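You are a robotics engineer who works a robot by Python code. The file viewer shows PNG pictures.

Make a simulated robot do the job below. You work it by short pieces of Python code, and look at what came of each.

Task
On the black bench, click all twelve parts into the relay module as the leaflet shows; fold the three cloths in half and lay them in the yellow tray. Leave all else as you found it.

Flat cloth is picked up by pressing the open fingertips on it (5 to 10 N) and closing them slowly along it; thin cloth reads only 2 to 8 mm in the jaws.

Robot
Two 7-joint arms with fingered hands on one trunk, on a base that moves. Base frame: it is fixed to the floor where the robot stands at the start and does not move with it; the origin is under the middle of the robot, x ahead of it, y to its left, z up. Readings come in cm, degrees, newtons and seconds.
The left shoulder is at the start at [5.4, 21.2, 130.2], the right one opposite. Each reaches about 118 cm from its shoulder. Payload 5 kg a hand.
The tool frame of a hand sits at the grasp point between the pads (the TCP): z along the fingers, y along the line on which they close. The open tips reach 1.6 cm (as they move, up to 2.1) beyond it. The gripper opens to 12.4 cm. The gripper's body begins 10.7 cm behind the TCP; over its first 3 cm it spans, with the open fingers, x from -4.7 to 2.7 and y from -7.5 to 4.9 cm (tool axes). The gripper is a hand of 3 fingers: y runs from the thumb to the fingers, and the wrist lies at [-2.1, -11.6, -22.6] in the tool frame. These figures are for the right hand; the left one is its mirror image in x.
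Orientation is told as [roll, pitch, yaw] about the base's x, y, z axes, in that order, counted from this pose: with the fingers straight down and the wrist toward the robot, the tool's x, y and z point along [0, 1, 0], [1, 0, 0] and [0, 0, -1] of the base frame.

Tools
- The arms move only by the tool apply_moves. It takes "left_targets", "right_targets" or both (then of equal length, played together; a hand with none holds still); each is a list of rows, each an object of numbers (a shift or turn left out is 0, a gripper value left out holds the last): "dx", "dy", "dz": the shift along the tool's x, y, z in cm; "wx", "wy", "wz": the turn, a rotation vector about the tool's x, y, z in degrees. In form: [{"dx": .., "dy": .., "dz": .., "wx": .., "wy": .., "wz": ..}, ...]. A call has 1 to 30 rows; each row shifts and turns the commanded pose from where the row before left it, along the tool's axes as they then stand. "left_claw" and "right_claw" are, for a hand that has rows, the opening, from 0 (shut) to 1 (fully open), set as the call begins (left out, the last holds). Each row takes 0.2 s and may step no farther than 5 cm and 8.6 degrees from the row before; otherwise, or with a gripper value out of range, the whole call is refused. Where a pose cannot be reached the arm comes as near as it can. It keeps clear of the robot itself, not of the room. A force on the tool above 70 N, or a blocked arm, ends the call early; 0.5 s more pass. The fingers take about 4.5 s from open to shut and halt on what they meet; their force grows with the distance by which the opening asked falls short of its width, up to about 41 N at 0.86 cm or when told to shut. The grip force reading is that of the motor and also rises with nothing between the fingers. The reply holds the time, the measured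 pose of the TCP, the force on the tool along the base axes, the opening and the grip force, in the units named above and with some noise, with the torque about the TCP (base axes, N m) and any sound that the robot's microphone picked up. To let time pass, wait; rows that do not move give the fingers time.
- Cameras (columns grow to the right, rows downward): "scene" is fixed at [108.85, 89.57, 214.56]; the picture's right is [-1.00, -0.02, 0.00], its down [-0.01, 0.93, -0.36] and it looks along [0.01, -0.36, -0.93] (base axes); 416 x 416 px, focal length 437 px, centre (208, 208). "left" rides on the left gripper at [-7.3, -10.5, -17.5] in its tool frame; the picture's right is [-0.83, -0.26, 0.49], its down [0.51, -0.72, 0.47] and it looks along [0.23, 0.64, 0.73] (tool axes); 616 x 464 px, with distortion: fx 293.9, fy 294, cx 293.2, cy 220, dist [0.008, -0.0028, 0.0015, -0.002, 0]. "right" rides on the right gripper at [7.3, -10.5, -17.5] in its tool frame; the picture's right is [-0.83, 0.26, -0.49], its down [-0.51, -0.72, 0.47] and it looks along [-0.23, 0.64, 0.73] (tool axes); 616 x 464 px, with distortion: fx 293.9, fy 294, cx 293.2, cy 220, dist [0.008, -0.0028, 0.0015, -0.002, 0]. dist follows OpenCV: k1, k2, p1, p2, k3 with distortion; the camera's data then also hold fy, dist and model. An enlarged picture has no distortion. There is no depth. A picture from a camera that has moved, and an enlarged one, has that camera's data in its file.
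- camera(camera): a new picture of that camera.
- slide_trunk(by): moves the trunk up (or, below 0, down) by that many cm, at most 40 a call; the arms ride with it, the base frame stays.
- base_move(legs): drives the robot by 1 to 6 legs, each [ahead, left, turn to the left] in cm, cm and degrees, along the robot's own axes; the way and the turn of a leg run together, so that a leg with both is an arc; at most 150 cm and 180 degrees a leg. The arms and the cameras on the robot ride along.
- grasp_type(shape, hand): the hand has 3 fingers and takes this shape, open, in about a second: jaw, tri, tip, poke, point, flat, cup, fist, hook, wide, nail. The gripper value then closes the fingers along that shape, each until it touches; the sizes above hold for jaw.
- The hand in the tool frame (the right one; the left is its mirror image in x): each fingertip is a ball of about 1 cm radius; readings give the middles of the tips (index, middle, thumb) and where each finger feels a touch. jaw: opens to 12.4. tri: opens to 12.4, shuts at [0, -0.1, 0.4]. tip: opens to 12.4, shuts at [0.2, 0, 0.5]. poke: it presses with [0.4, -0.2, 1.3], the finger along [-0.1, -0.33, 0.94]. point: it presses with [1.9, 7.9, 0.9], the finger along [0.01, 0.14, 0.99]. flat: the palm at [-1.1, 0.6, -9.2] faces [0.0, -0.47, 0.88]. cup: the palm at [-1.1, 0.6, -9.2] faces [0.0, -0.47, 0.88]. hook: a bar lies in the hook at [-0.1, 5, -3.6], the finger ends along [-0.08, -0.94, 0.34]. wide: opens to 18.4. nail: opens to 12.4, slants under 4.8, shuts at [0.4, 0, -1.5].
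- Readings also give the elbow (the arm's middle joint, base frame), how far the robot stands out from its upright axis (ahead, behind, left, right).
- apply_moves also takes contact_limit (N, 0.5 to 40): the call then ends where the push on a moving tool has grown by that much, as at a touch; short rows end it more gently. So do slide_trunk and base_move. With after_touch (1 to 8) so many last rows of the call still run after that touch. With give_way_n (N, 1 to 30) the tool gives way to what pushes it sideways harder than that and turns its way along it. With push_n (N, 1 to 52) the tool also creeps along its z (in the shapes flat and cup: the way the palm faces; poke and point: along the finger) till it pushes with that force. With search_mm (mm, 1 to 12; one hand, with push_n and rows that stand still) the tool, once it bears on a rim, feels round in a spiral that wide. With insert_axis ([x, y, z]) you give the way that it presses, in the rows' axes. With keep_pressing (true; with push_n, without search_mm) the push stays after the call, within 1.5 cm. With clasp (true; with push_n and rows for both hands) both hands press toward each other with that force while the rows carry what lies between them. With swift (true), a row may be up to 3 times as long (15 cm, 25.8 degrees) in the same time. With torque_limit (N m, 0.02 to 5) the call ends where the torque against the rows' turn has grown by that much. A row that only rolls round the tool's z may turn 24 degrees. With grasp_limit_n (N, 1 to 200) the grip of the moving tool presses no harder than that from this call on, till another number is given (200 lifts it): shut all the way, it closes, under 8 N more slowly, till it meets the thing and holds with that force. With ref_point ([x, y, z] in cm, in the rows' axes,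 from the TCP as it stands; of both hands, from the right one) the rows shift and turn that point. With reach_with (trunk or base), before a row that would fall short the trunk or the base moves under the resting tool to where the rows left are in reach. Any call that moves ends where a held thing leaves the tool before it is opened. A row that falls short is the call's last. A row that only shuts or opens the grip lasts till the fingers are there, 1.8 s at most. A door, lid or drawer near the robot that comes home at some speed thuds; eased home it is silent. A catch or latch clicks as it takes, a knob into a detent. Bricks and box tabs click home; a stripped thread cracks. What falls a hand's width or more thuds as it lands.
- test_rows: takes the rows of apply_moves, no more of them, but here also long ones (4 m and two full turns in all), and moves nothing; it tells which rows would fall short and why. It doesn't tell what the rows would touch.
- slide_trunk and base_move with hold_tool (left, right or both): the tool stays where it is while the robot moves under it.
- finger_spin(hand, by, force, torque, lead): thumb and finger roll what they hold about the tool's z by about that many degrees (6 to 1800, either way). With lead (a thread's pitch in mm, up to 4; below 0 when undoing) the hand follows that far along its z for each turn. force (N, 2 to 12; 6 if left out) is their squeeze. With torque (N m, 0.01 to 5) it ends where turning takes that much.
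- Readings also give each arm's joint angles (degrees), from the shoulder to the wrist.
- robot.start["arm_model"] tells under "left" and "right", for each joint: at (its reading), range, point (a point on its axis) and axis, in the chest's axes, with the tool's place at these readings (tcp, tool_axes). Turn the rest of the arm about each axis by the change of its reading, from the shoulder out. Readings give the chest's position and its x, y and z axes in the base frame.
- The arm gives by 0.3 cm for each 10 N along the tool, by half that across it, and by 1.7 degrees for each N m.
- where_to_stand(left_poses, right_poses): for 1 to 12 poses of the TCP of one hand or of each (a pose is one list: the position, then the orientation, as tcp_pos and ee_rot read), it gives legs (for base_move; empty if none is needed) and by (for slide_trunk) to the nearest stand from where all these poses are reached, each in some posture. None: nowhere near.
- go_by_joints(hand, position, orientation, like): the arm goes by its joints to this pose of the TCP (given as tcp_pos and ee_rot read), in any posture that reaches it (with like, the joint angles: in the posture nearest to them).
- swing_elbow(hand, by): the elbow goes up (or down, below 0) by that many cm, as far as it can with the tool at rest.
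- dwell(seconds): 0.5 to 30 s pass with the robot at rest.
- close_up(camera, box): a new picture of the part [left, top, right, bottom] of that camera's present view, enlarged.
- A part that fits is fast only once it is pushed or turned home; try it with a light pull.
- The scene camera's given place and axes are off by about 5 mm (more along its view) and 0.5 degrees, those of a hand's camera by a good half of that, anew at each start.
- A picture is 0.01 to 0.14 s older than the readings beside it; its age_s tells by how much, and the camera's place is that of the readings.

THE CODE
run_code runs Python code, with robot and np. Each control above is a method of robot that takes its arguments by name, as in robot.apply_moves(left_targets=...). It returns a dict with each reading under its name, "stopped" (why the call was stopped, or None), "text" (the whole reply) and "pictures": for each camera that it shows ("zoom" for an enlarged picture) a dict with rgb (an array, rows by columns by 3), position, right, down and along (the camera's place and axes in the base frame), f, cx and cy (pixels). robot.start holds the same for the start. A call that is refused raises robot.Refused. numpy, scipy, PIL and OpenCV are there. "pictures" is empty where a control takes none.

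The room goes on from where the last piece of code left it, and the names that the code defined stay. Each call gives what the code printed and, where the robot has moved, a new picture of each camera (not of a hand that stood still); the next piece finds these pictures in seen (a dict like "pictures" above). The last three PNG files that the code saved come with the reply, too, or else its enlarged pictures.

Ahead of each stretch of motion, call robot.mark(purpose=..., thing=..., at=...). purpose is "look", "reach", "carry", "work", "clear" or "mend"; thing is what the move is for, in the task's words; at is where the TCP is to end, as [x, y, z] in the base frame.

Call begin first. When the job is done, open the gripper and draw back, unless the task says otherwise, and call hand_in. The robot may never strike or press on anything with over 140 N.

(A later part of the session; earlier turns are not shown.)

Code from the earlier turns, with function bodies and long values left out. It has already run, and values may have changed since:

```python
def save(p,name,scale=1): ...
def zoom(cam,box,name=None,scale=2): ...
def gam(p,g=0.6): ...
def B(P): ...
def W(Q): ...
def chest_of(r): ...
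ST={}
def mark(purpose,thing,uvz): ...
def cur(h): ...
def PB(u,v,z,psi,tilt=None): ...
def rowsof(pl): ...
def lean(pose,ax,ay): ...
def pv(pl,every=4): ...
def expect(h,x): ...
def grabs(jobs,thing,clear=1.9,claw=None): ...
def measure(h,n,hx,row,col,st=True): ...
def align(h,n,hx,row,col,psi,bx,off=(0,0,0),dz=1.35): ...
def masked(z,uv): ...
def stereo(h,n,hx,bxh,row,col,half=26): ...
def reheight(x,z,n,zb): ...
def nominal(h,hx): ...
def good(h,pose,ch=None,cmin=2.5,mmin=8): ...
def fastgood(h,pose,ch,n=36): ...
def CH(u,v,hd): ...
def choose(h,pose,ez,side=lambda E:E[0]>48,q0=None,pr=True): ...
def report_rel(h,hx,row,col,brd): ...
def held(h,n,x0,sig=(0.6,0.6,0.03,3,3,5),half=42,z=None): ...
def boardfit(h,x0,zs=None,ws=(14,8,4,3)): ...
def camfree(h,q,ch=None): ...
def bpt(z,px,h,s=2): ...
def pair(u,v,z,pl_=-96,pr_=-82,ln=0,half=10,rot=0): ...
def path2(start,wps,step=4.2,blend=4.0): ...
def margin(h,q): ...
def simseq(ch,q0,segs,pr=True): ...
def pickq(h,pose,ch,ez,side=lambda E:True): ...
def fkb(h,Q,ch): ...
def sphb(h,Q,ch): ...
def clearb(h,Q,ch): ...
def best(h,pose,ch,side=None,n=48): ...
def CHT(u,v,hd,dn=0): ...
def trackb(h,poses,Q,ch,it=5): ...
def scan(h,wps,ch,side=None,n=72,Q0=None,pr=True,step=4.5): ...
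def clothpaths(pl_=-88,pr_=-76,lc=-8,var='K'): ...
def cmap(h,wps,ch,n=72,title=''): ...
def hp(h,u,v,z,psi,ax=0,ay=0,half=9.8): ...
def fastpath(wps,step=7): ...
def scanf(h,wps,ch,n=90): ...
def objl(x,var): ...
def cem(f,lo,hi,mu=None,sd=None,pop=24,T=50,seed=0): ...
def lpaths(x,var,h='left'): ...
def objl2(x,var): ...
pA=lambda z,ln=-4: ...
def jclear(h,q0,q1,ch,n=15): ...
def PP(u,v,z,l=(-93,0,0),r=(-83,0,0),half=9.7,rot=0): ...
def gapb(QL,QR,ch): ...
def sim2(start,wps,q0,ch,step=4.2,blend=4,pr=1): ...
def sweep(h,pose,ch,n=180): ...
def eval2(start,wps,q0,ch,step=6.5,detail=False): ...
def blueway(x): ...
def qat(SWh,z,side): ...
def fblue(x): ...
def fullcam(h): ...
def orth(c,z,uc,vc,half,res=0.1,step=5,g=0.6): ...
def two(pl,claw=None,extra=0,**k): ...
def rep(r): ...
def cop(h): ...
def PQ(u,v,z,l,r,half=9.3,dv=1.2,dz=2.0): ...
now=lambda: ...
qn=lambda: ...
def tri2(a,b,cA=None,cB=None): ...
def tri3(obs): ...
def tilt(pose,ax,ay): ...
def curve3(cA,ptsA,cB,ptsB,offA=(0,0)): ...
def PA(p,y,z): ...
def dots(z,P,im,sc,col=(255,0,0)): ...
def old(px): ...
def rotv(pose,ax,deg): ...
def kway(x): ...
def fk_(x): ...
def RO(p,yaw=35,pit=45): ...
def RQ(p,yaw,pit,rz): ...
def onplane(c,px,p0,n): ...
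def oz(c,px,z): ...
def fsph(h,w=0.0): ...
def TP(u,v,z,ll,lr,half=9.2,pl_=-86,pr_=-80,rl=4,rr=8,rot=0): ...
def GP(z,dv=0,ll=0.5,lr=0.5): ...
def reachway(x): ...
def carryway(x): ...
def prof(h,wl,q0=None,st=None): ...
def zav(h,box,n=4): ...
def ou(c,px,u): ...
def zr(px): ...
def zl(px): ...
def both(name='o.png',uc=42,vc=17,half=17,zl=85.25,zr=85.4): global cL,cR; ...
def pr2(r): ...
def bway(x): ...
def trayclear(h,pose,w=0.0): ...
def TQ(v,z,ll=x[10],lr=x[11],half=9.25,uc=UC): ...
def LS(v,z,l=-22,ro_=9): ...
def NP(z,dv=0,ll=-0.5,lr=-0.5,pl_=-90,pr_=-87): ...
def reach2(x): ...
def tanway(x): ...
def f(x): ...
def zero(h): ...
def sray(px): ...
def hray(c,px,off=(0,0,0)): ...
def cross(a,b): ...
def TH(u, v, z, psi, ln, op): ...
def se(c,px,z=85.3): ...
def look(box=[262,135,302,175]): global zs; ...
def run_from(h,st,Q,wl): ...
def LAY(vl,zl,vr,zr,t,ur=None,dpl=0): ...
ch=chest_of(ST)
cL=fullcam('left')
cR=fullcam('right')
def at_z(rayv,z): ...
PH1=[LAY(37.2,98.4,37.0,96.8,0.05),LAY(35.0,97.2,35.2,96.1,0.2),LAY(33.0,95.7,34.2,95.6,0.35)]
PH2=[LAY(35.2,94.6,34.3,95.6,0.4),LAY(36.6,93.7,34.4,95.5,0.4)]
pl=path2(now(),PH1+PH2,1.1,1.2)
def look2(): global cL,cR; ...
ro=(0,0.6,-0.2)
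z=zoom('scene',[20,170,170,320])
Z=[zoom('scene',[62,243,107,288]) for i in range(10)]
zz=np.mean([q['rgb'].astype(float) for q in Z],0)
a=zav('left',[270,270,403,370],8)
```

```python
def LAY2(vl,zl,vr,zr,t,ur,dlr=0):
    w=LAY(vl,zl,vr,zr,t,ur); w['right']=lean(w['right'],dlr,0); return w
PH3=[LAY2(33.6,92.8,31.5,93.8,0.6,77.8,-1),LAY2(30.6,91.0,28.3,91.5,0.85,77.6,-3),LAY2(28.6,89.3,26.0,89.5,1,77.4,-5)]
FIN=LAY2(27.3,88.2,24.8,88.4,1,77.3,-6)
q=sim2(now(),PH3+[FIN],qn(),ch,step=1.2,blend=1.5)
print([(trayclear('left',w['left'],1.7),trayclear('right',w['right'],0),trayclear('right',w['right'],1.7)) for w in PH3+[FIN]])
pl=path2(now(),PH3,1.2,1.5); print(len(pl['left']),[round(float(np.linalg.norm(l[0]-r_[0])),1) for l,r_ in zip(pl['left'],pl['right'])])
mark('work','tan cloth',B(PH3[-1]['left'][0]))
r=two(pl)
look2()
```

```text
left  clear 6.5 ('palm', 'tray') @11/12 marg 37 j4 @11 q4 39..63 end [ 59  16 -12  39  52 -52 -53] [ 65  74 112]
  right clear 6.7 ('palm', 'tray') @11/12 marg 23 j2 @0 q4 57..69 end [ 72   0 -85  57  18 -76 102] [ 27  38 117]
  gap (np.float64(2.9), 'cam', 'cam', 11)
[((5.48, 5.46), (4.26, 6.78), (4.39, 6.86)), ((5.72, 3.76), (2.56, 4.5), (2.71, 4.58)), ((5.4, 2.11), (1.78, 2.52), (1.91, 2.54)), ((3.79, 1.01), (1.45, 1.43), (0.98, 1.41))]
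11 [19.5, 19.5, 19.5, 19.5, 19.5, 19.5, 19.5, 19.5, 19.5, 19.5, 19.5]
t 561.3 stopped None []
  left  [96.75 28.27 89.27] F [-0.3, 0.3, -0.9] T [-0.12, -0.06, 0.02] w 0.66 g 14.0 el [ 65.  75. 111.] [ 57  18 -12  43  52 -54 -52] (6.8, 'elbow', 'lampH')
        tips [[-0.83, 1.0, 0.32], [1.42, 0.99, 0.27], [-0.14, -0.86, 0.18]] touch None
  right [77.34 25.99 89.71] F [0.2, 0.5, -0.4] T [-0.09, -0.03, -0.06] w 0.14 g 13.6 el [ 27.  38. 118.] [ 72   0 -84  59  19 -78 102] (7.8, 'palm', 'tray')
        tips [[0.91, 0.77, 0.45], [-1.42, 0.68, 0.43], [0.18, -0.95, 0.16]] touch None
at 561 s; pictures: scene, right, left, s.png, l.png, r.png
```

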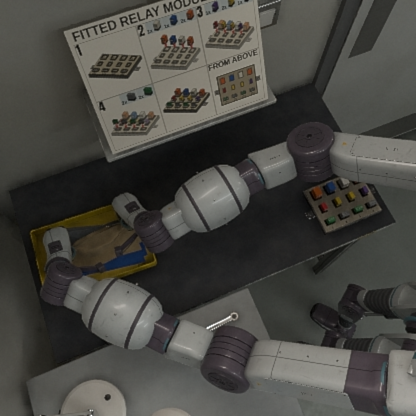

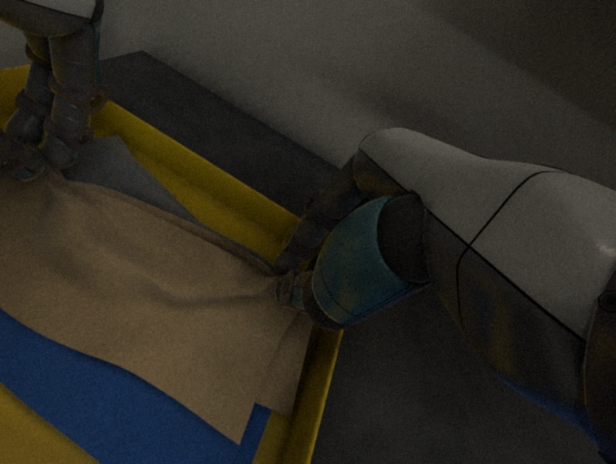

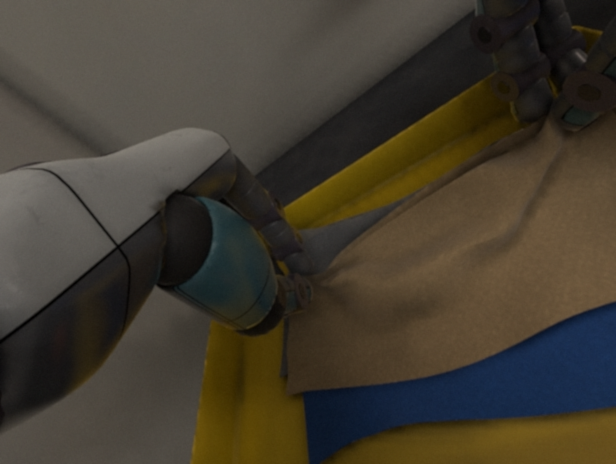

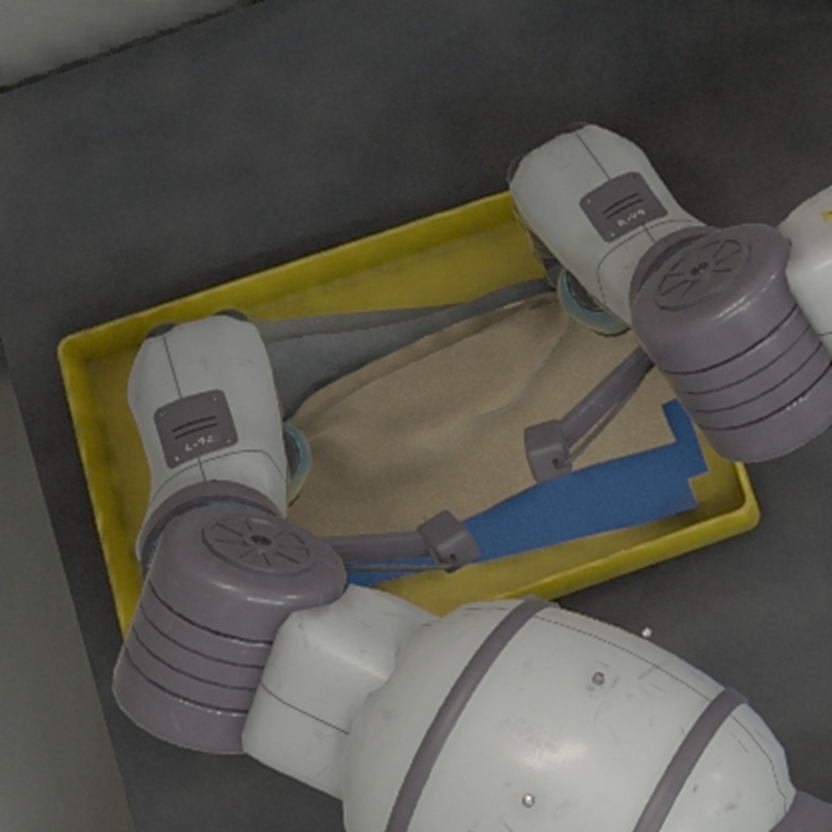

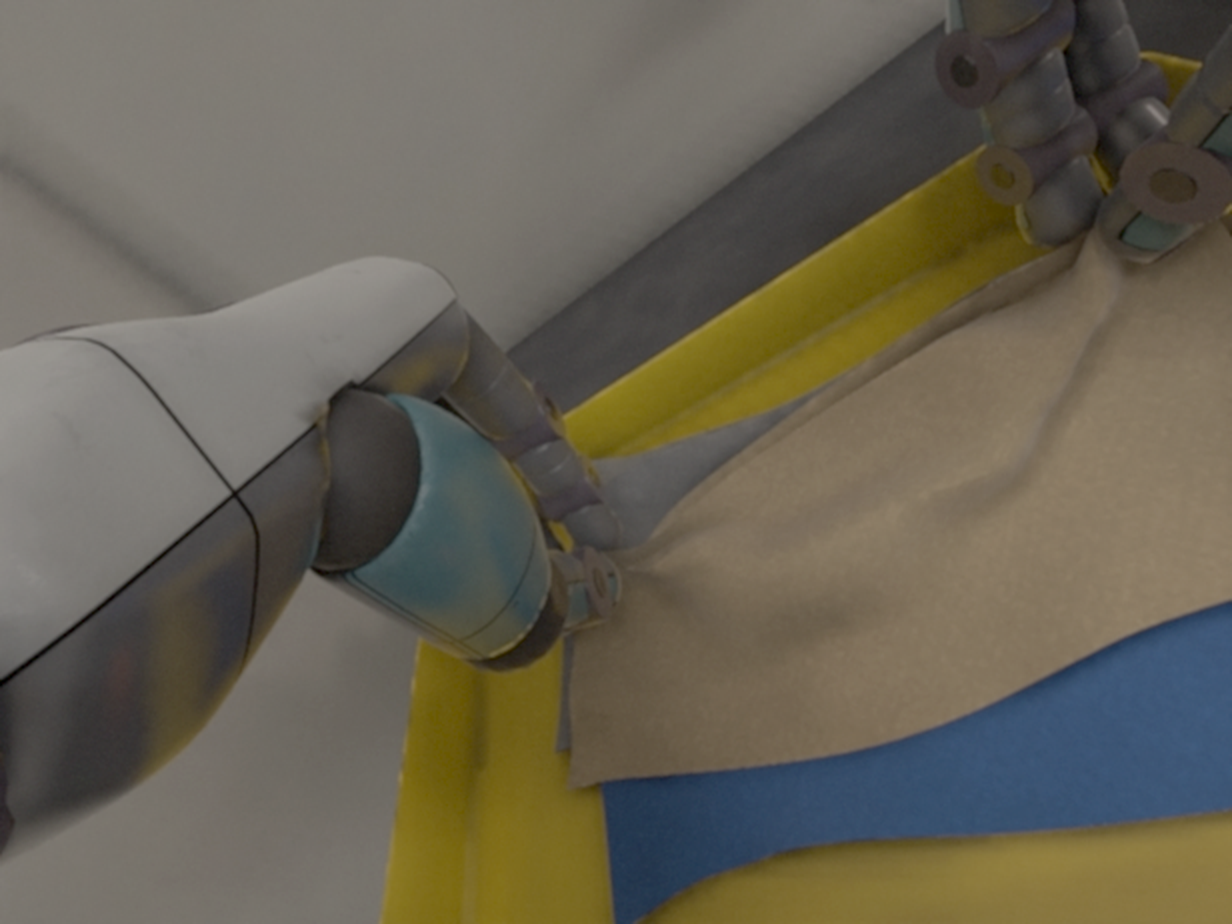

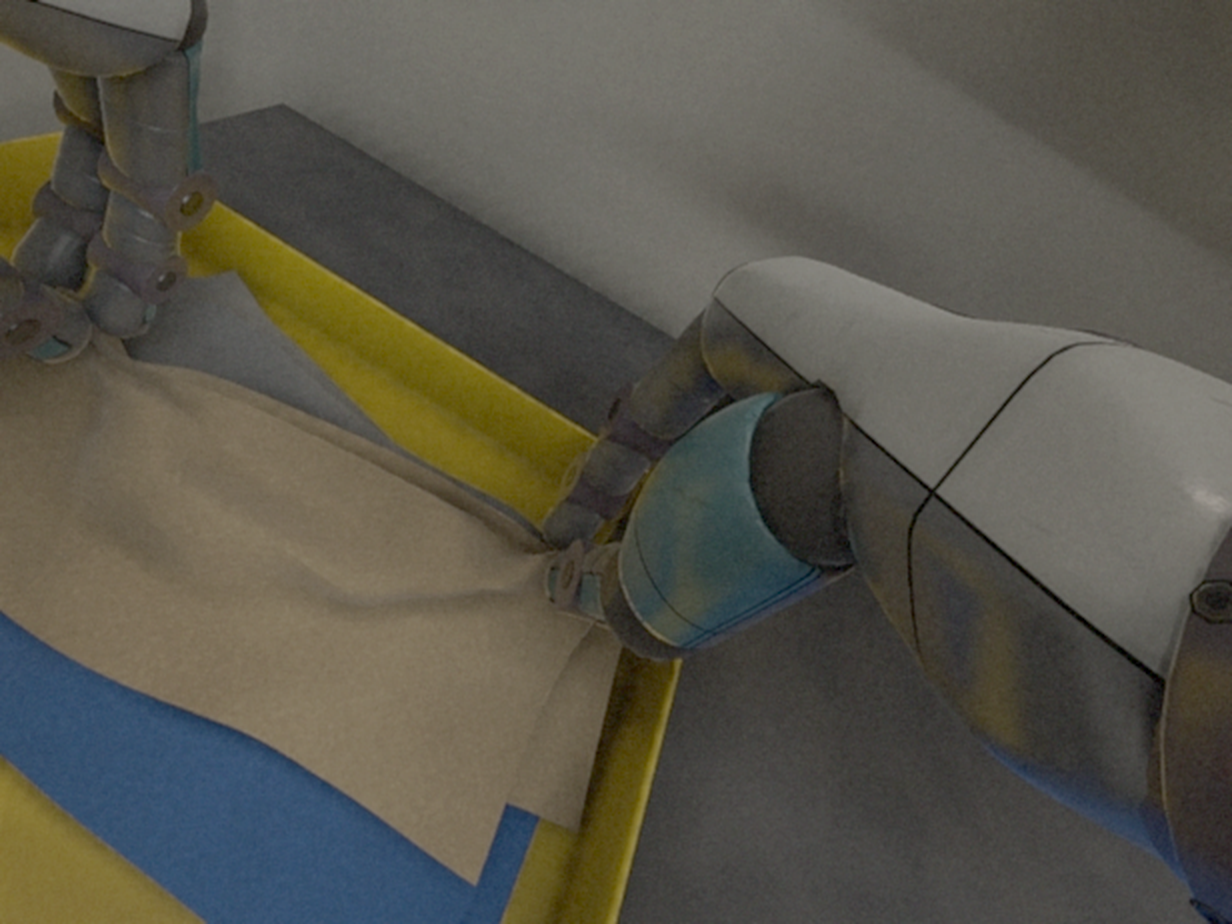

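```python
print('FL',at_z(hray(cL,(570,789)),86.2),'bit',at_z(hray(cL,(557,750)),86.2))
print('FR',at_z(hray(cR,(476,885),ro),86.2),'BR',at_z(hray(cR,(578,833),ro),85.9))
a=zav('left',[250,300,370,420],8); save(gam(a.astype(np.uint8),0.5),'b.png',2)
A_=orth(cL,86.3,88,30,17,res=0.05,g=0.5); B_=orth(cR,86.5,88,30,17,res=0.05,g=0.5); save(np.concatenate([np.array(A_),np.array(B_)],1),'o.png')
```

```text
FL [100.2  34.1  86.2] bit [100.6  32.8  86.2]
FR [76.3 35.8 86.2] BR [73.8 33.4 85.9]
at 561 s; pictures: b.png, o.png
```

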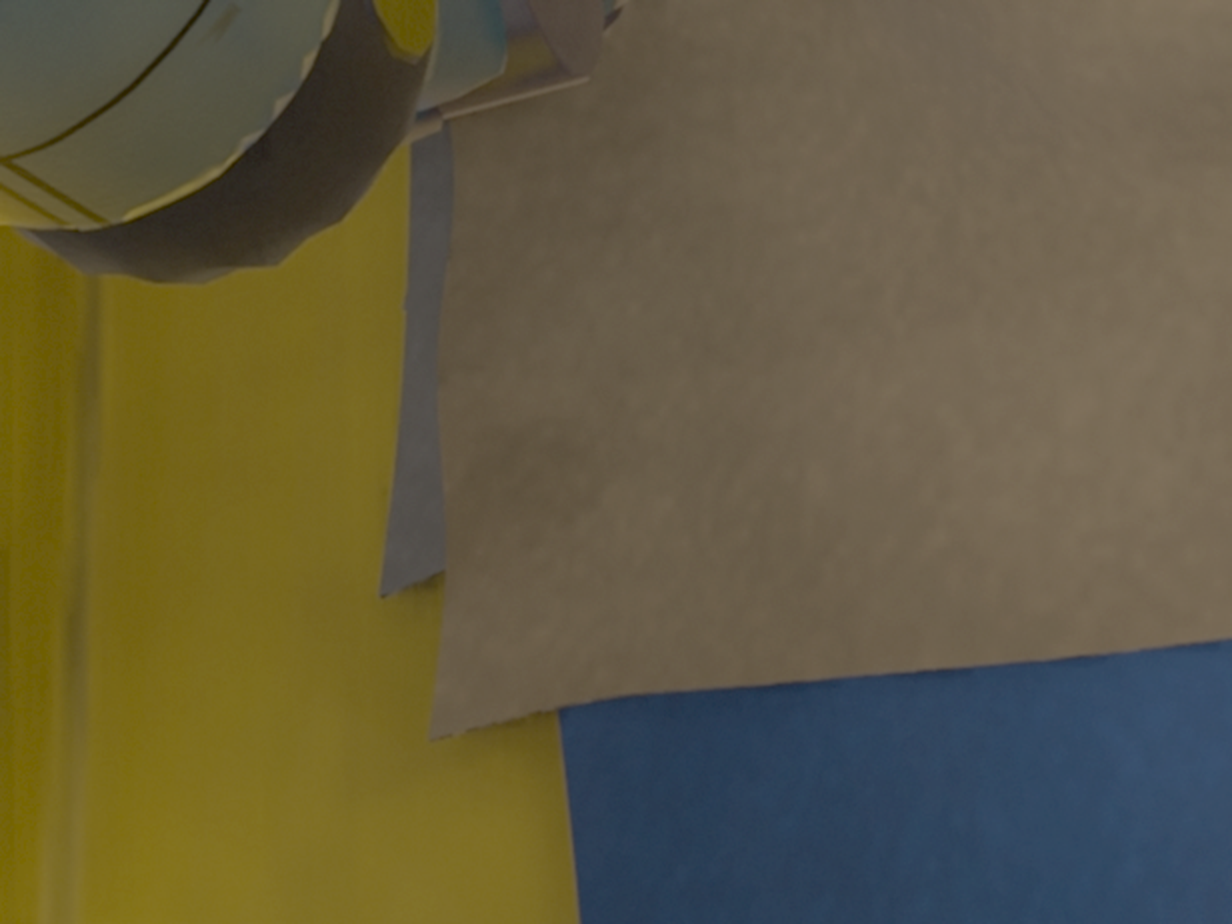

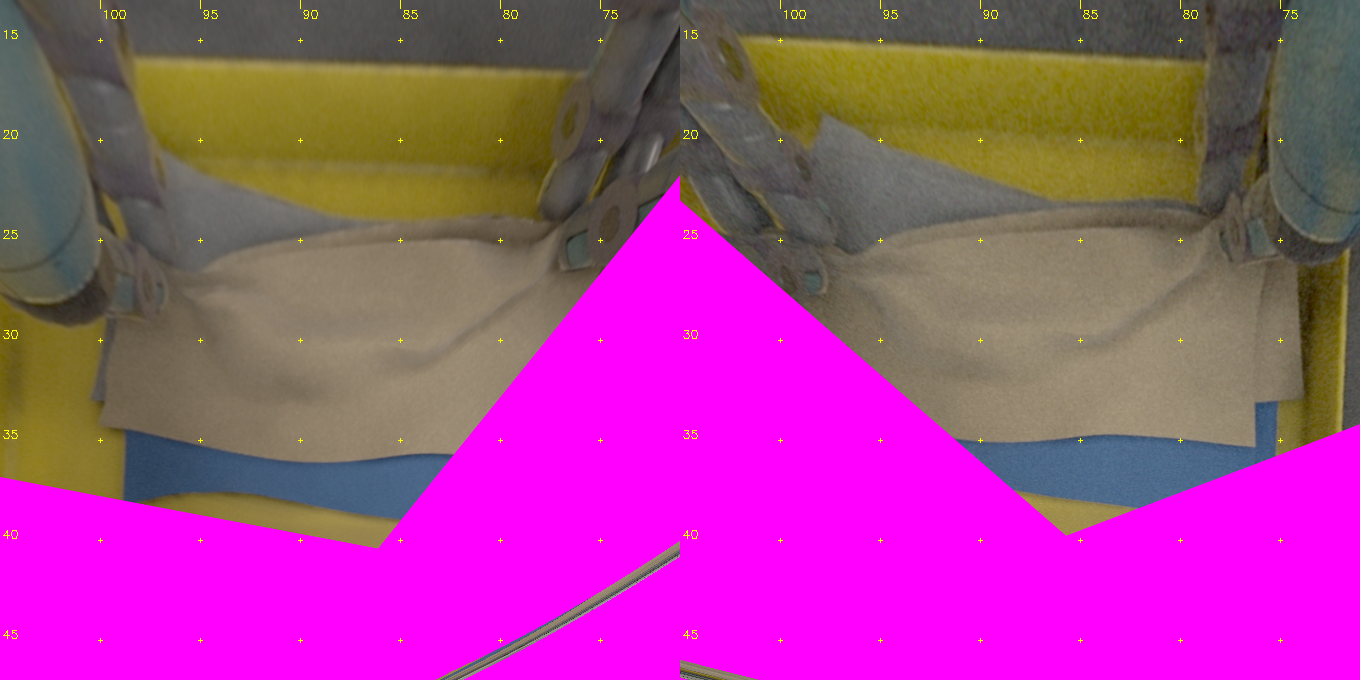

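```python
for ur,vr,dl in [(77.3,24.8,-6),(76.9,24.2,-6),(76.9,24.2,-9),(77.1,24.0,-10),(76.6,24.0,-10)]:
    w=LAY2(28.2,88.2,vr,88.5,1,ur,dl); print(ur,vr,dl,np.round(B(w['left'][0]),1),np.round(B(w['right'][0]),1),trayclear('right',w['right'],0),trayclear('right',w['right'],1.7))
```

```text
77.3 24.8 -6 [96.5 27.9 88.2] [77.3 24.7 88.7] (1.5, 1.53) (1.05, 1.51)
76.9 24.2 -6 [96.  27.9 88.2] [76.9 24.1 88.7] (1.02, 1.53) (0.5, 1.51)
76.9 24.2 -9 [96.  27.9 88.2] [76.9 24.1 88.7] (1.17, 1.57) (0.62, 1.43)
77.1 24.0 -10 [96.2 27.9 88.2] [77.1 23.9 88.7] (1.05, 1.59) (0.49, 1.4)
76.6 24.0 -10 [95.7 27.9 88.2] [76.6 24.  88.7] (1.01, 1.59) (0.49, 1.4)
at 561 s; pictures: none, as the robot has not moved
```

```python
FIN=LAY2(28.2,88.1,24.3,88.3,1,76.9,-9)
MID=LAY2(28.3,88.8,24.6,89.0,1,77.0,-8)
q=sim2(now(),[MID,FIN],qn(),ch,step=0.6,blend=0.5)
pl=path2(now(),[MID,FIN],0.6,0.5); print(len(pl['left']),[round(float(np.linalg.norm(l[0]-r_[0])),1) for l,r_ in zip(pl['left'],pl['right'])])
mark('work','tan cloth',B(FIN['left'][0]))
r=two(pl,contact_limit=3)
look2()
A_=orth(cL,86.3,88,30,17,res=0.05,g=0.5); B_=orth(cR,86.5,88,30,17,res=0.05,g=0.5); save(np.concatenate([np.array(A_),np.array(B_)],1),'o.png')
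```

```text
left  clear 6.4 ('palm', 'tray') @6/7 marg 40 j2 @6 q4 43..44 end [ 56  17 -12  43  52 -53 -51] [ 64  75 110]
  right clear 6.5 ('palm', 'tray') @6/7 marg 24 j2 @0 q4 58..59 end [ 71   1 -86  58  15 -77 104] [ 27  38 117]
  gap (np.float64(2.6), 'cam', 'cam', 6)
7 [19.5, 19.5, 19.4, 19.4, 19.5, 19.5, 19.5]
t 563.1 stopped None []
  left  [96.1  27.87 88.14] F [-0.2, 0.1, -0.7] T [-0.08, -0.05, 0.02] w 0.66 g 14.1 el [ 64.  75. 110.] [ 56  17 -12  43  51 -52 -51] (6.4, 'palm', 'tray')
        tips [[-0.83, 1.0, 0.32], [1.42, 0.99, 0.27], [-0.14, -0.86, 0.18]] touch None
  right [76.9  24.2  88.53] F [0.1, 0.2, -0.1] T [-0.03, -0.03, -0.01] w 0.14 g 14.4 el [ 27.  38. 117.] [ 71   0 -87  58  16 -77 105] (6.5, 'palm', 'tray')
        tips [[0.91, 0.77, 0.45], [-1.42, 0.68, 0.43], [0.18, -0.95, 0.16]] touch None
at 563 s; pictures: scene, right, left, l.png, r.png, o.png
```

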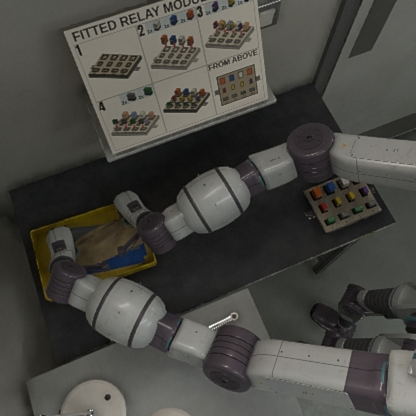

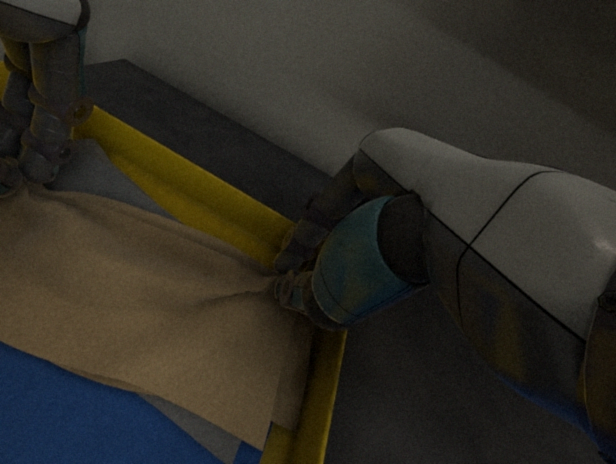

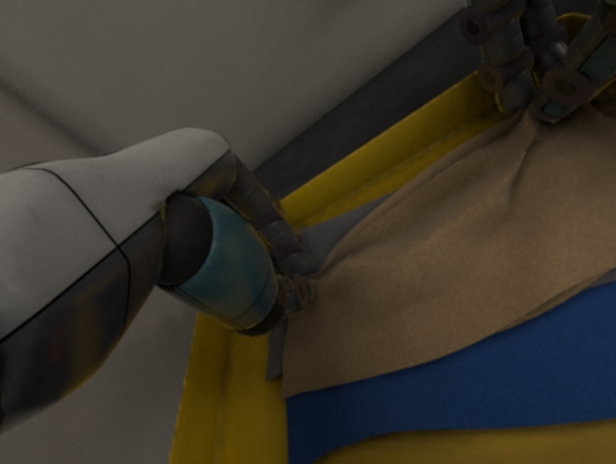

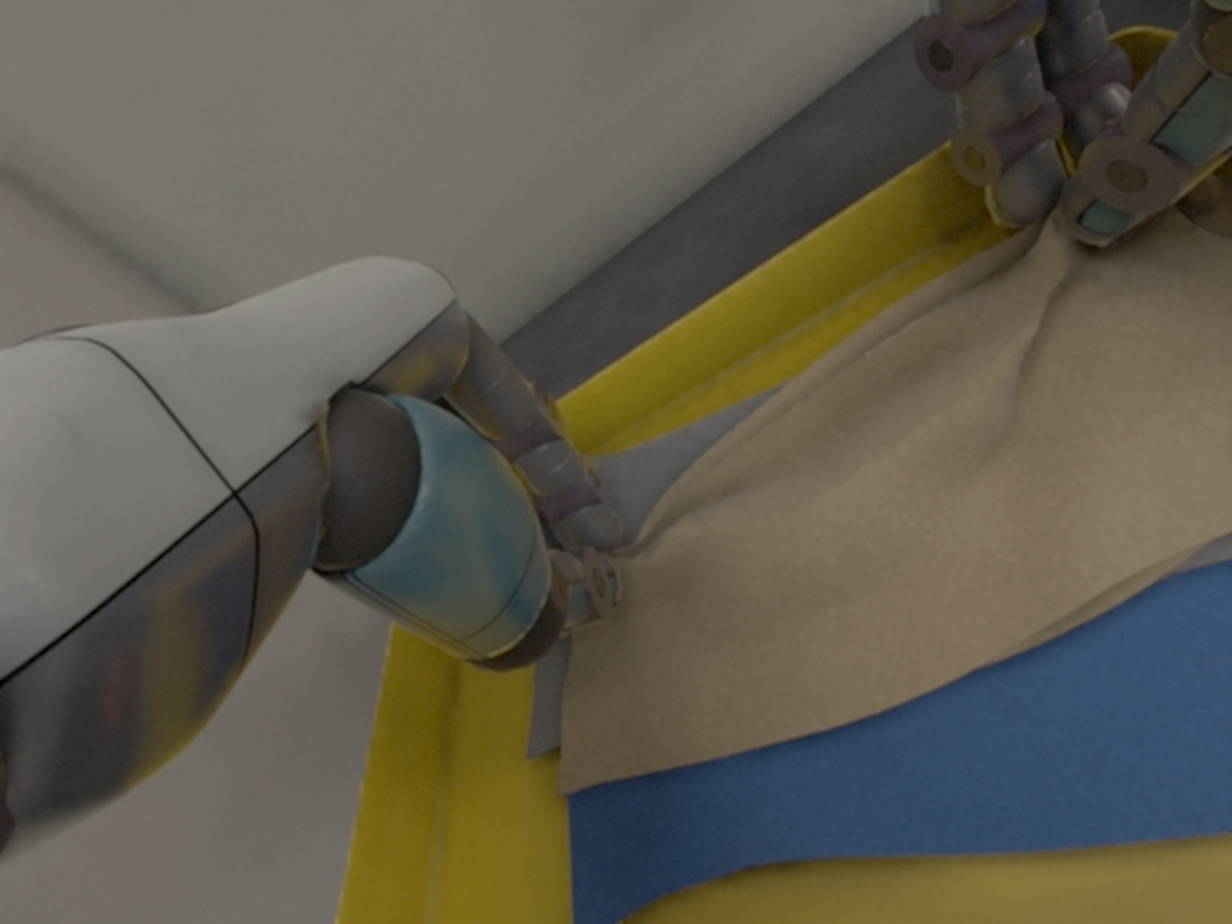

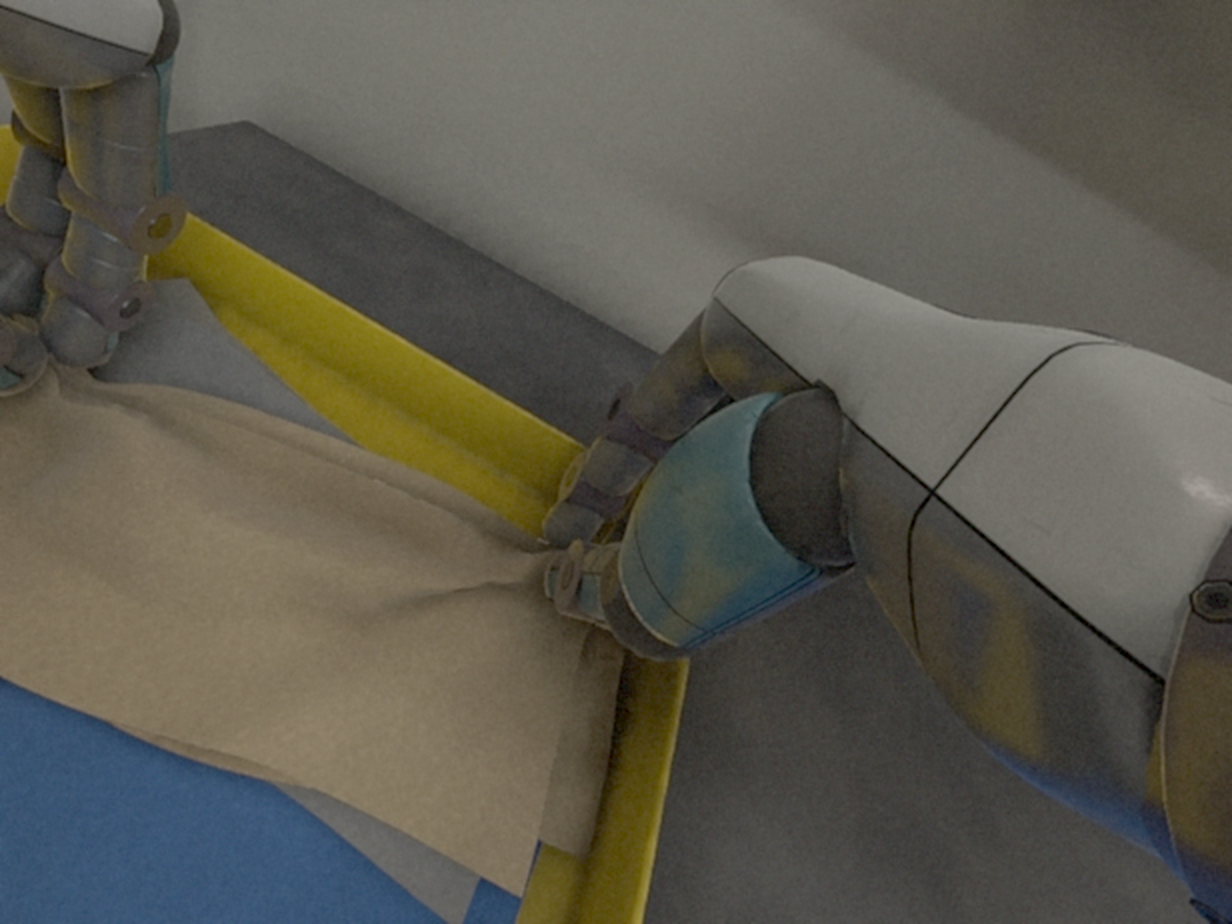

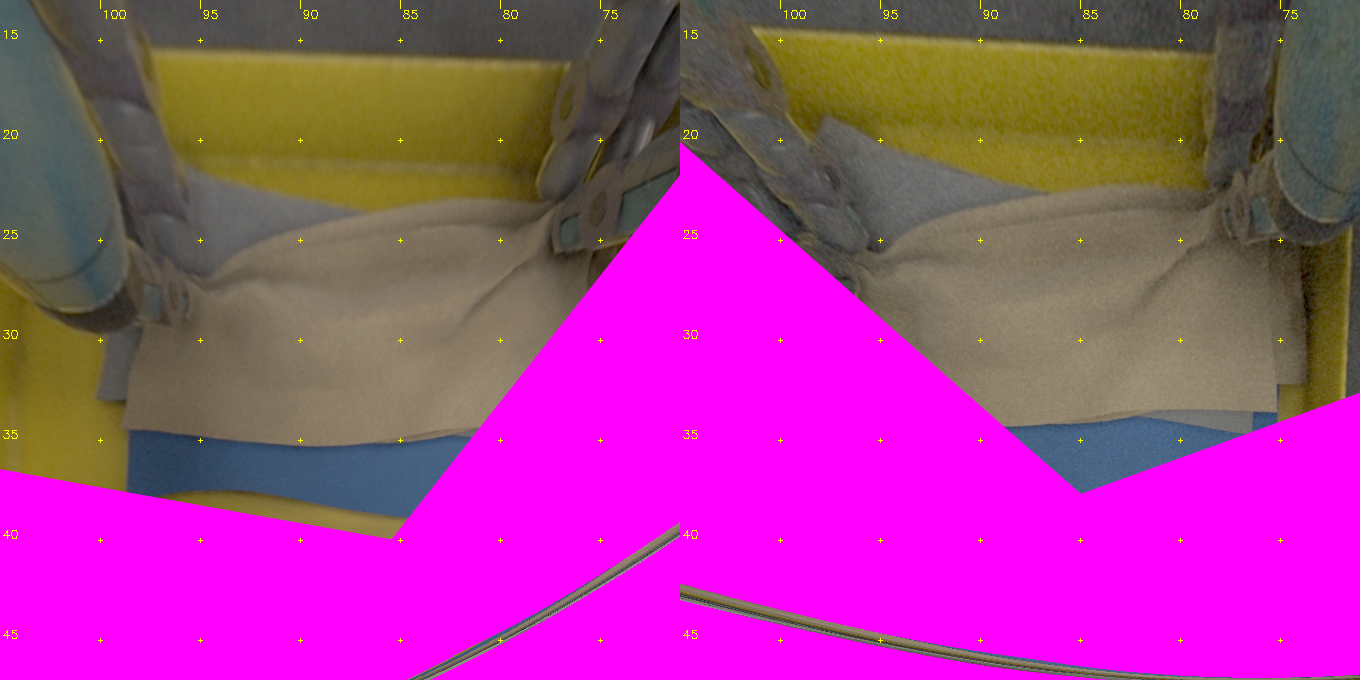

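```python
p1={h:(cur(h)[0]+np.array([0,0,2.0]),cur(h)[1]) for h in ('left','right')}
p2={h:(cur(h)[0]+(W([0,0.8,5.0])-W([0,0,0])),cur(h)[1]) for h in ('left','right')}
sim2(now(),[p1,p2],qn(),ch,step=1,blend=1)
mark('clear','tan cloth',B(p2['left'][0]))
pl=path2(now(),[p1,p2],1.2,1); rows=rowsof(pl)
for h in pl: rows[h+'_targets']=[{}]*3+rows[h+'_targets']
r=robot.apply_moves(**rows,left_claw=3.0/12.4,right_claw=1.7/12.4); rep(r)
look2()
A_=orth(cL,86.3,88,30,17,res=0.05,g=0.5); B_=orth(cR,86.5,88,30,17,res=0.05,g=0.5); save(np.concatenate([np.array(A_),np.array(B_)],1),'o.png')
```

```text
left  clear 6.7 ('palm', 'tray') @0/8 marg 40 j2 @0 q4 44..51 end [ 55  19 -12  51  50 -58 -45] [ 65  77 110]
  right clear 6.8 ('palm', 'tray') @0/8 marg 24 j2 @0 q4 58..63 end [ 74   2 -85  63  17 -82 104] [ 26  36 119]
  gap (np.float64(2.5), 'cam', 'cam', 7)
t 566.1 stopped None []
  left  [96.1  28.61 93.16] F [-0.5, 0.1, -0.8] T [-0.07, -0.1, 0.05] w 2.9 g 0.0 el [ 65.  77. 110.] [ 55  19 -12  51  50 -57 -46] (6.9, 'elbow', 'lampH')
        tips [[-0.87, 2.51, 0.55], [1.43, 2.42, 0.47], [-0.02, -2.61, 0.43]] touch None
  right [76.93 24.95 93.58] F [0.1, 0.1, -0.1] T [-0.04, -0.02, 0.0] w 1.7 g 0.0 el [ 26.  36. 119.] [ 74   2 -86  63  18 -82 104] (7.8, 'fore', 'shelf')
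        tips [[0.85, 1.8, 0.46], [-1.46, 1.82, 0.51], [-0.01, -1.88, 0.26]] touch None
at 566 s; pictures: scene, right, left, l.png, r.png, o.png
```

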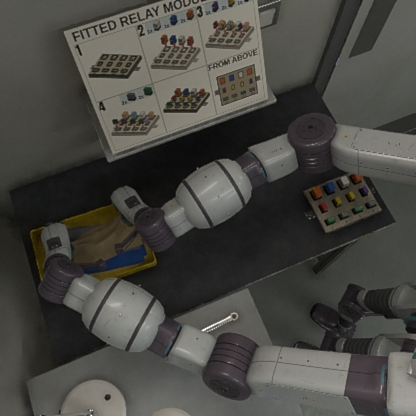

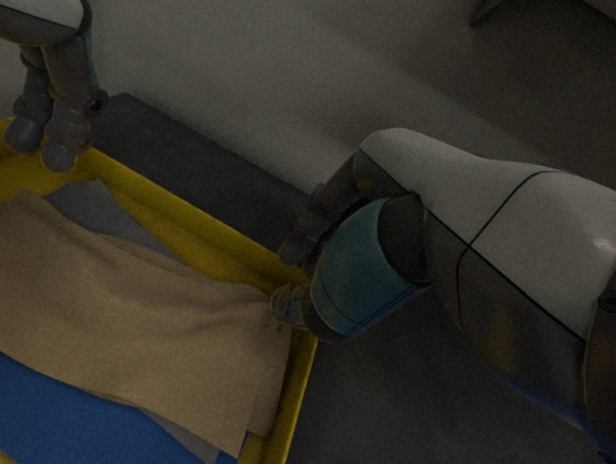

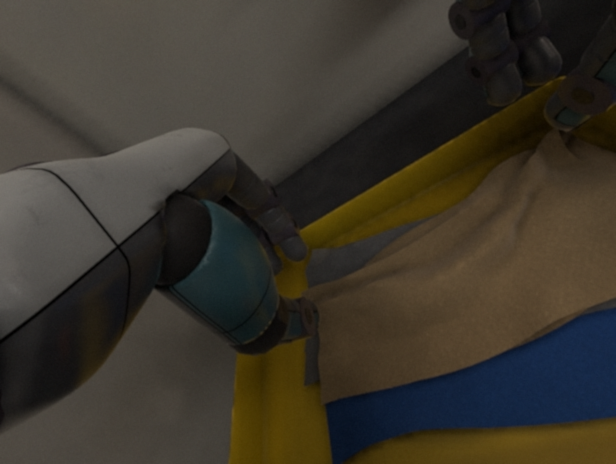

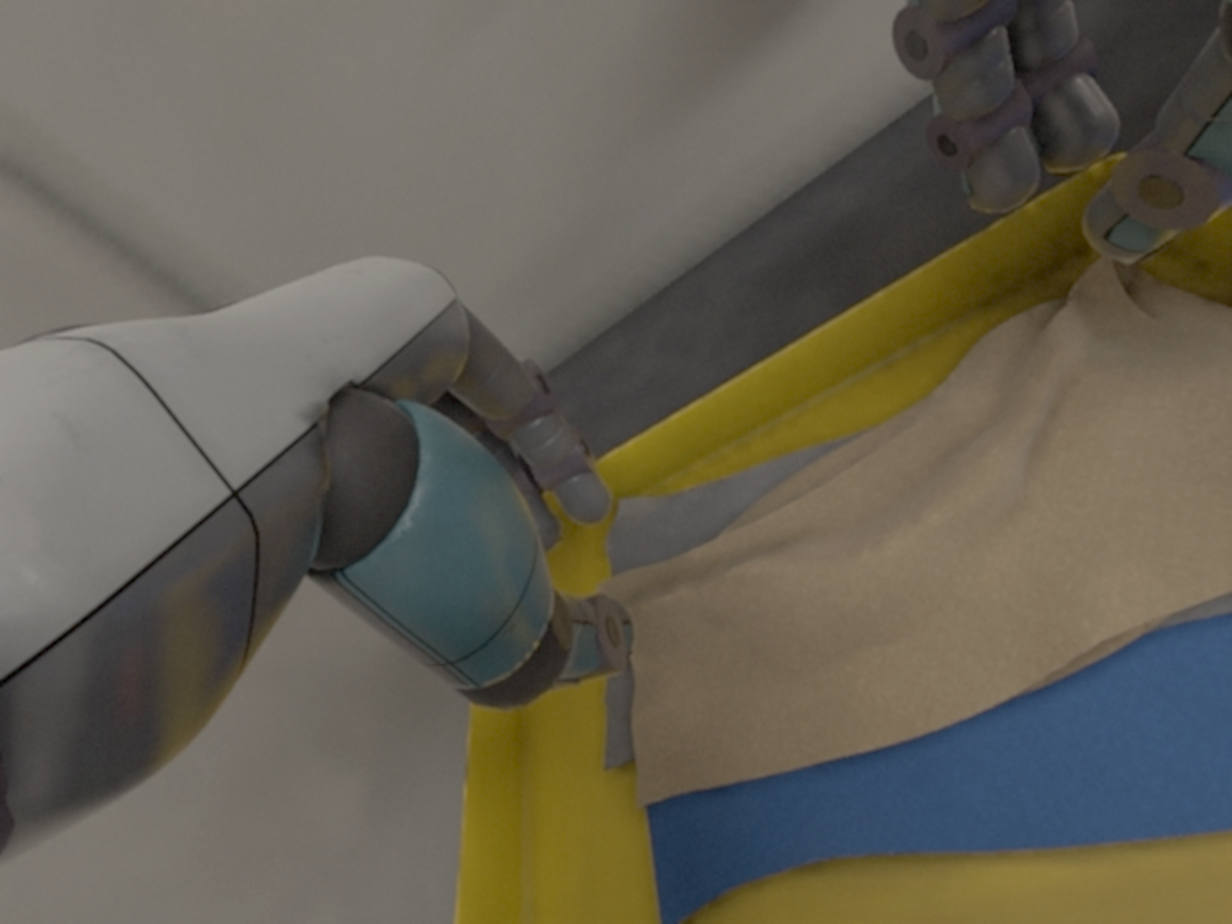

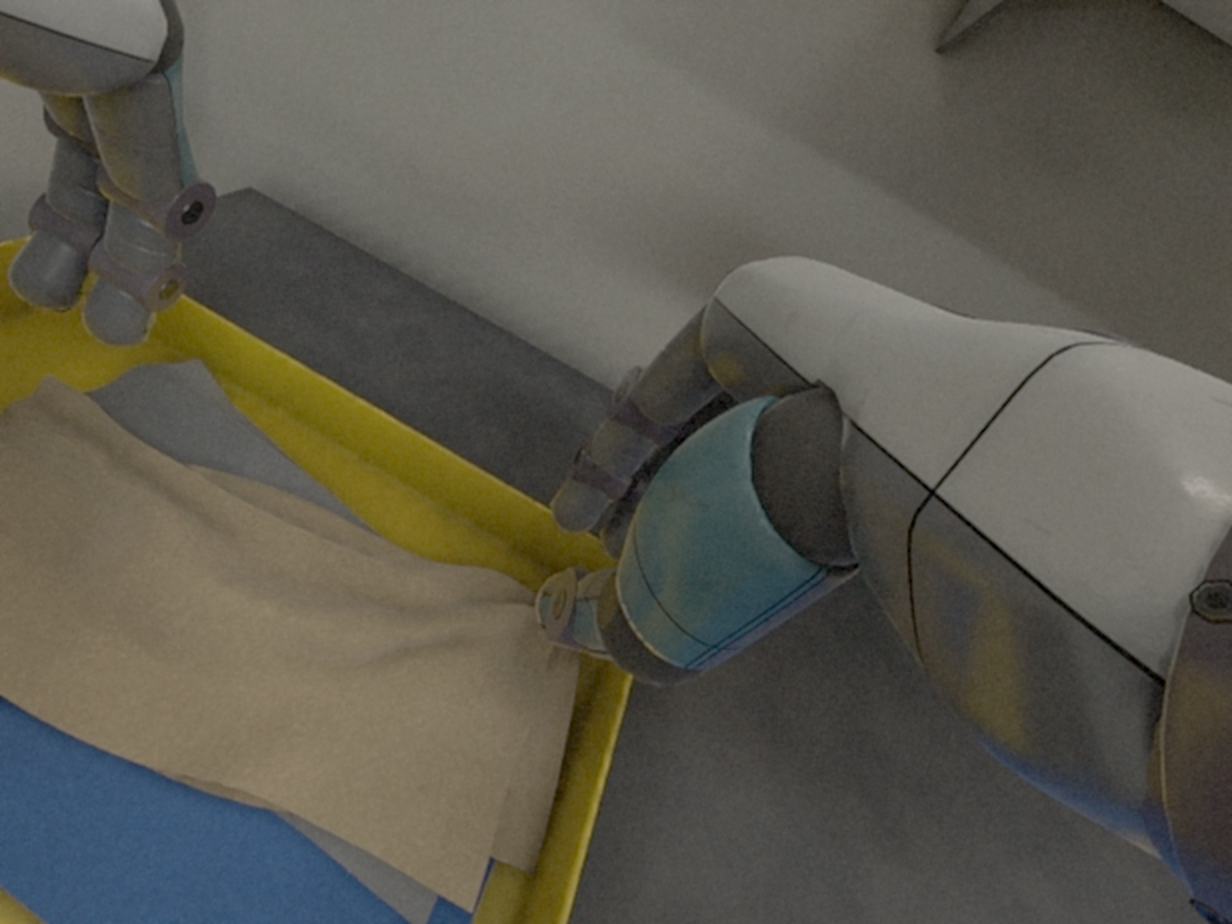

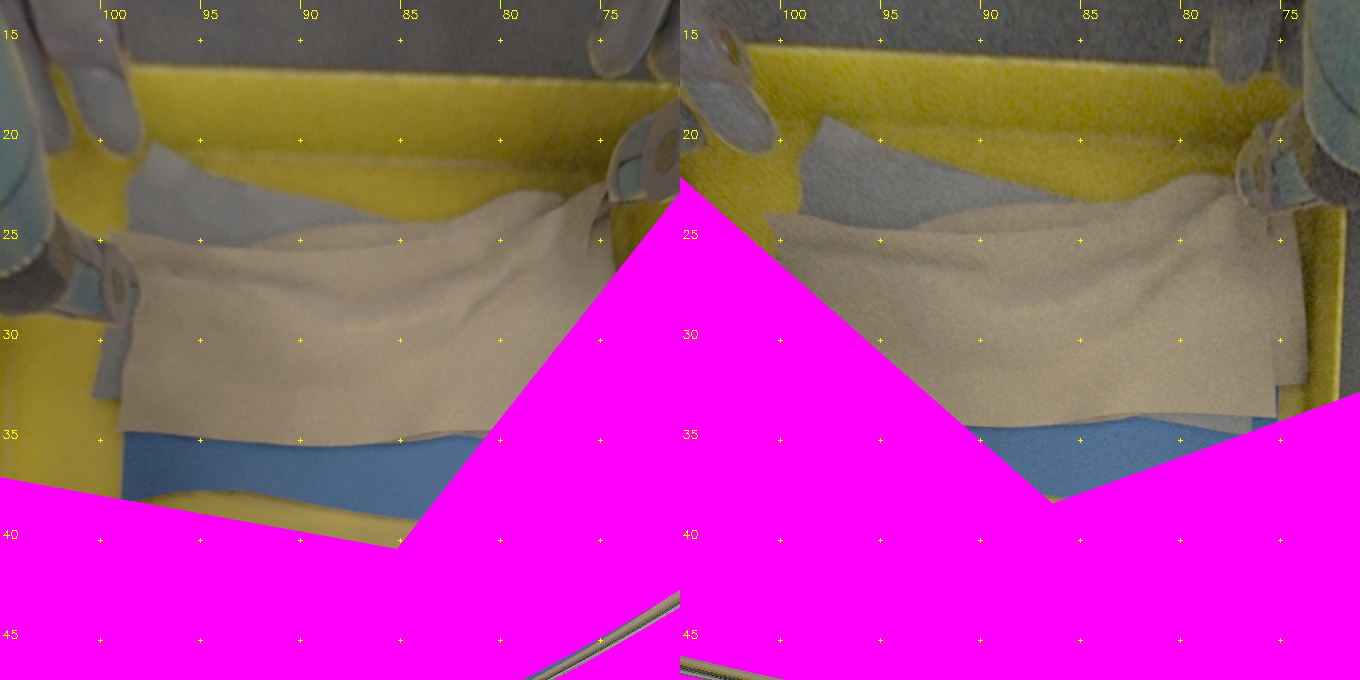

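```python
ch=chest_of(ST)
w1={'left':tilt(PB(93,33,98.5,-86),-11,2),'right':tilt(PB(72,30,99,-82),-9,8)}
w2={'left':tilt(PB(78,36,101,-92),-10,-3),'right':tilt(PB(54,33,101,-81),-8,7)}
w3={'left':tilt(PB(64,38,102,-95),-8,-4),'right':tilt(PB(39,35,102,-80),-9,8)}
q=sim2(now(),[w1,w2,w3],qn(),ch,step=3.5)
pl=path2(now(),[w1,w2,w3],3.5,4); print(len(pl['left']))
t=robot.test_rows(**rowsof(pl))['text']; print(t.split('\n')[0])
prof('left',[w['left'] for w in (w1,w2,w3)])
```

```text
left  clear 2.1 ('elbow', 'counter') @14/15 marg 32 j6 @14 q4 53..108 end [ 33  21 -14 108  48 -83 -13] [58 88 99]
  right clear 4.5 ('fore', 'shelf') @4/15 marg 9 j6 @13 q4 66..133 end [  69   44  -84  133   20 -106  111] [ -6  25 121]
  gap (np.float64(2.8), 'cam', 'cam', 0)
15
every row is in reach
[96 29 94] [ 54  20 -12  54  50 -59 -44] 8.3 ('elbow', 'lampH') [ 65  78 110]
[94 31 96] [ 52  21 -11  60  50 -63 -40] 8.3 ('elbow', 'lampH') [ 65  80 109]
[92 33 98] [ 49  23 -10  69  51 -68 -36] 8.5 ('fore', 'lampH') [ 65  82 107]
[88 34 99] [ 46  23 -10  76  51 -71 -32] 7.9 ('fore', 'lampH') [ 64  83 106]
[ 84  35 100] [ 43  24 -10  82  51 -74 -29] 7.5 ('elbow', 'counter') [ 63  85 104]
[ 80  36 101] [ 41  23 -10  88  52 -76 -26] 6.3 ('elbow', 'counter') [ 62  86 103]
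[ 76  36 101] [ 39  23 -11  93  51 -78 -22] 5.1 ('elbow', 'counter') [ 61  87 102]
[ 72  37 101] [ 37  23 -12  99  50 -80 -19] 4.0 ('elbow', 'counter') [ 60  87 101]
[ 68  37 102] [ 35  22 -13 103  49 -82 -16] 3.0 ('elbow', 'counter') [ 59  88 100]
[ 65  38 102] [ 34  21 -14 106  48 -83 -14] 2.4 ('elbow', 'counter') [58 88 99]
[ 64  38 102] [ 33  21 -14 108  48 -83 -13] 2.1 ('elbow', 'counter') [58 88 99]
at 566 s; pictures: scene
```

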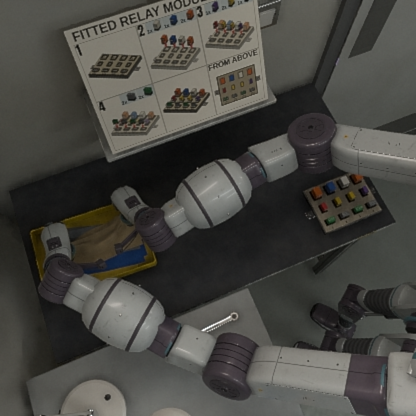

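```python
w1={'left':tilt(PB(93,31.5,98.5,-86),-11,2),'right':tilt(PB(71,30.5,98.5,-82),-8,8)}
w2={'left':tilt(PB(79,32,102,-92),-8,-3),'right':tilt(PB(55,31.5,100.5,-81.5),-7,7)}
w3={'left':tilt(PB(65,31,103,-95),-3,-4),'right':tilt(PB(42,30.5,100.8,-80),-9,8.8)}
q=sim2(now(),[w1,w2,w3],qn(),ch,step=3.5)
pl=path2(now(),[w1,w2,w3],3.2,4); print(len(pl['left']))
t=robot.test_rows(**rowsof(pl))['text']; print(t.split('\n')[0])
cl=min(clearb(h,trackb(h,pl[h],[qn()[h]],ch)[:,0],ch)[0].min() for h in pl); print(cl)
if cl>3.9 and t.startswith('every'):
    mark('clear','tan cloth',B(w3['left'][0]))
    r=two(pl,claw=12.4,extra=2)
    z=zoom('scene',[20,180,170,310]); save(orth(z,86.3,89,30,18,res=0.04,g=0.5),'o.png')
    Z=[zoom('scene',[25,180,165,320]) for i in range(4)]; save(gam(np.mean([q_['rgb'].astype(float) for q_ in Z],0).astype(np.uint8),0.6),'s.png',2)
```

```text
left  clear 5.7 ('elbow', 'counter') @12/13 marg 29 j6 @12 q4 53..96 end [ 43  17 -19  96  45 -86 -13] [ 59  80 103]
  right clear 4.5 ('fore', 'shelf') @4/13 marg 14 j6 @8 q4 66..126 end [ 69  43 -84 126  20 -99 109] [ -6  25 121]
  gap (np.float64(2.8), 'cam', 'cam', 0)
14
every row is in reach
4.498110786111901
t 569.5 stopped None []
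  left  [ 65.02  31.   102.96] F [-0.2, 0.1, -1.0] T [-0.1, -0.03, 0.03] w 11.65 g 0.0 el [ 59.  80. 103.] [ 43  17 -20  96  45 -86 -12] (5.3, 'elbow', 'counter')
        tips [[-0.82, 7.08, 0.45], [1.58, 7.08, 0.31], [-0.04, -7.19, 0.21]] touch None
  right [ 42.03  30.56 100.89] F [0.5, 0.2, -0.5] T [-0.07, 0.02, -0.06] w 11.86 g 0.0 el [ -6.  25. 121.] [  69   43  -83  126   21 -100  109] (7.8, 'palm', 'shelf')
        tips [[0.91, 7.09, 0.37], [-1.55, 7.1, 0.5], [0.0, -7.3, 0.16]] touch None
at 571 s; pictures: scene, right, left, o.png, s.png
```

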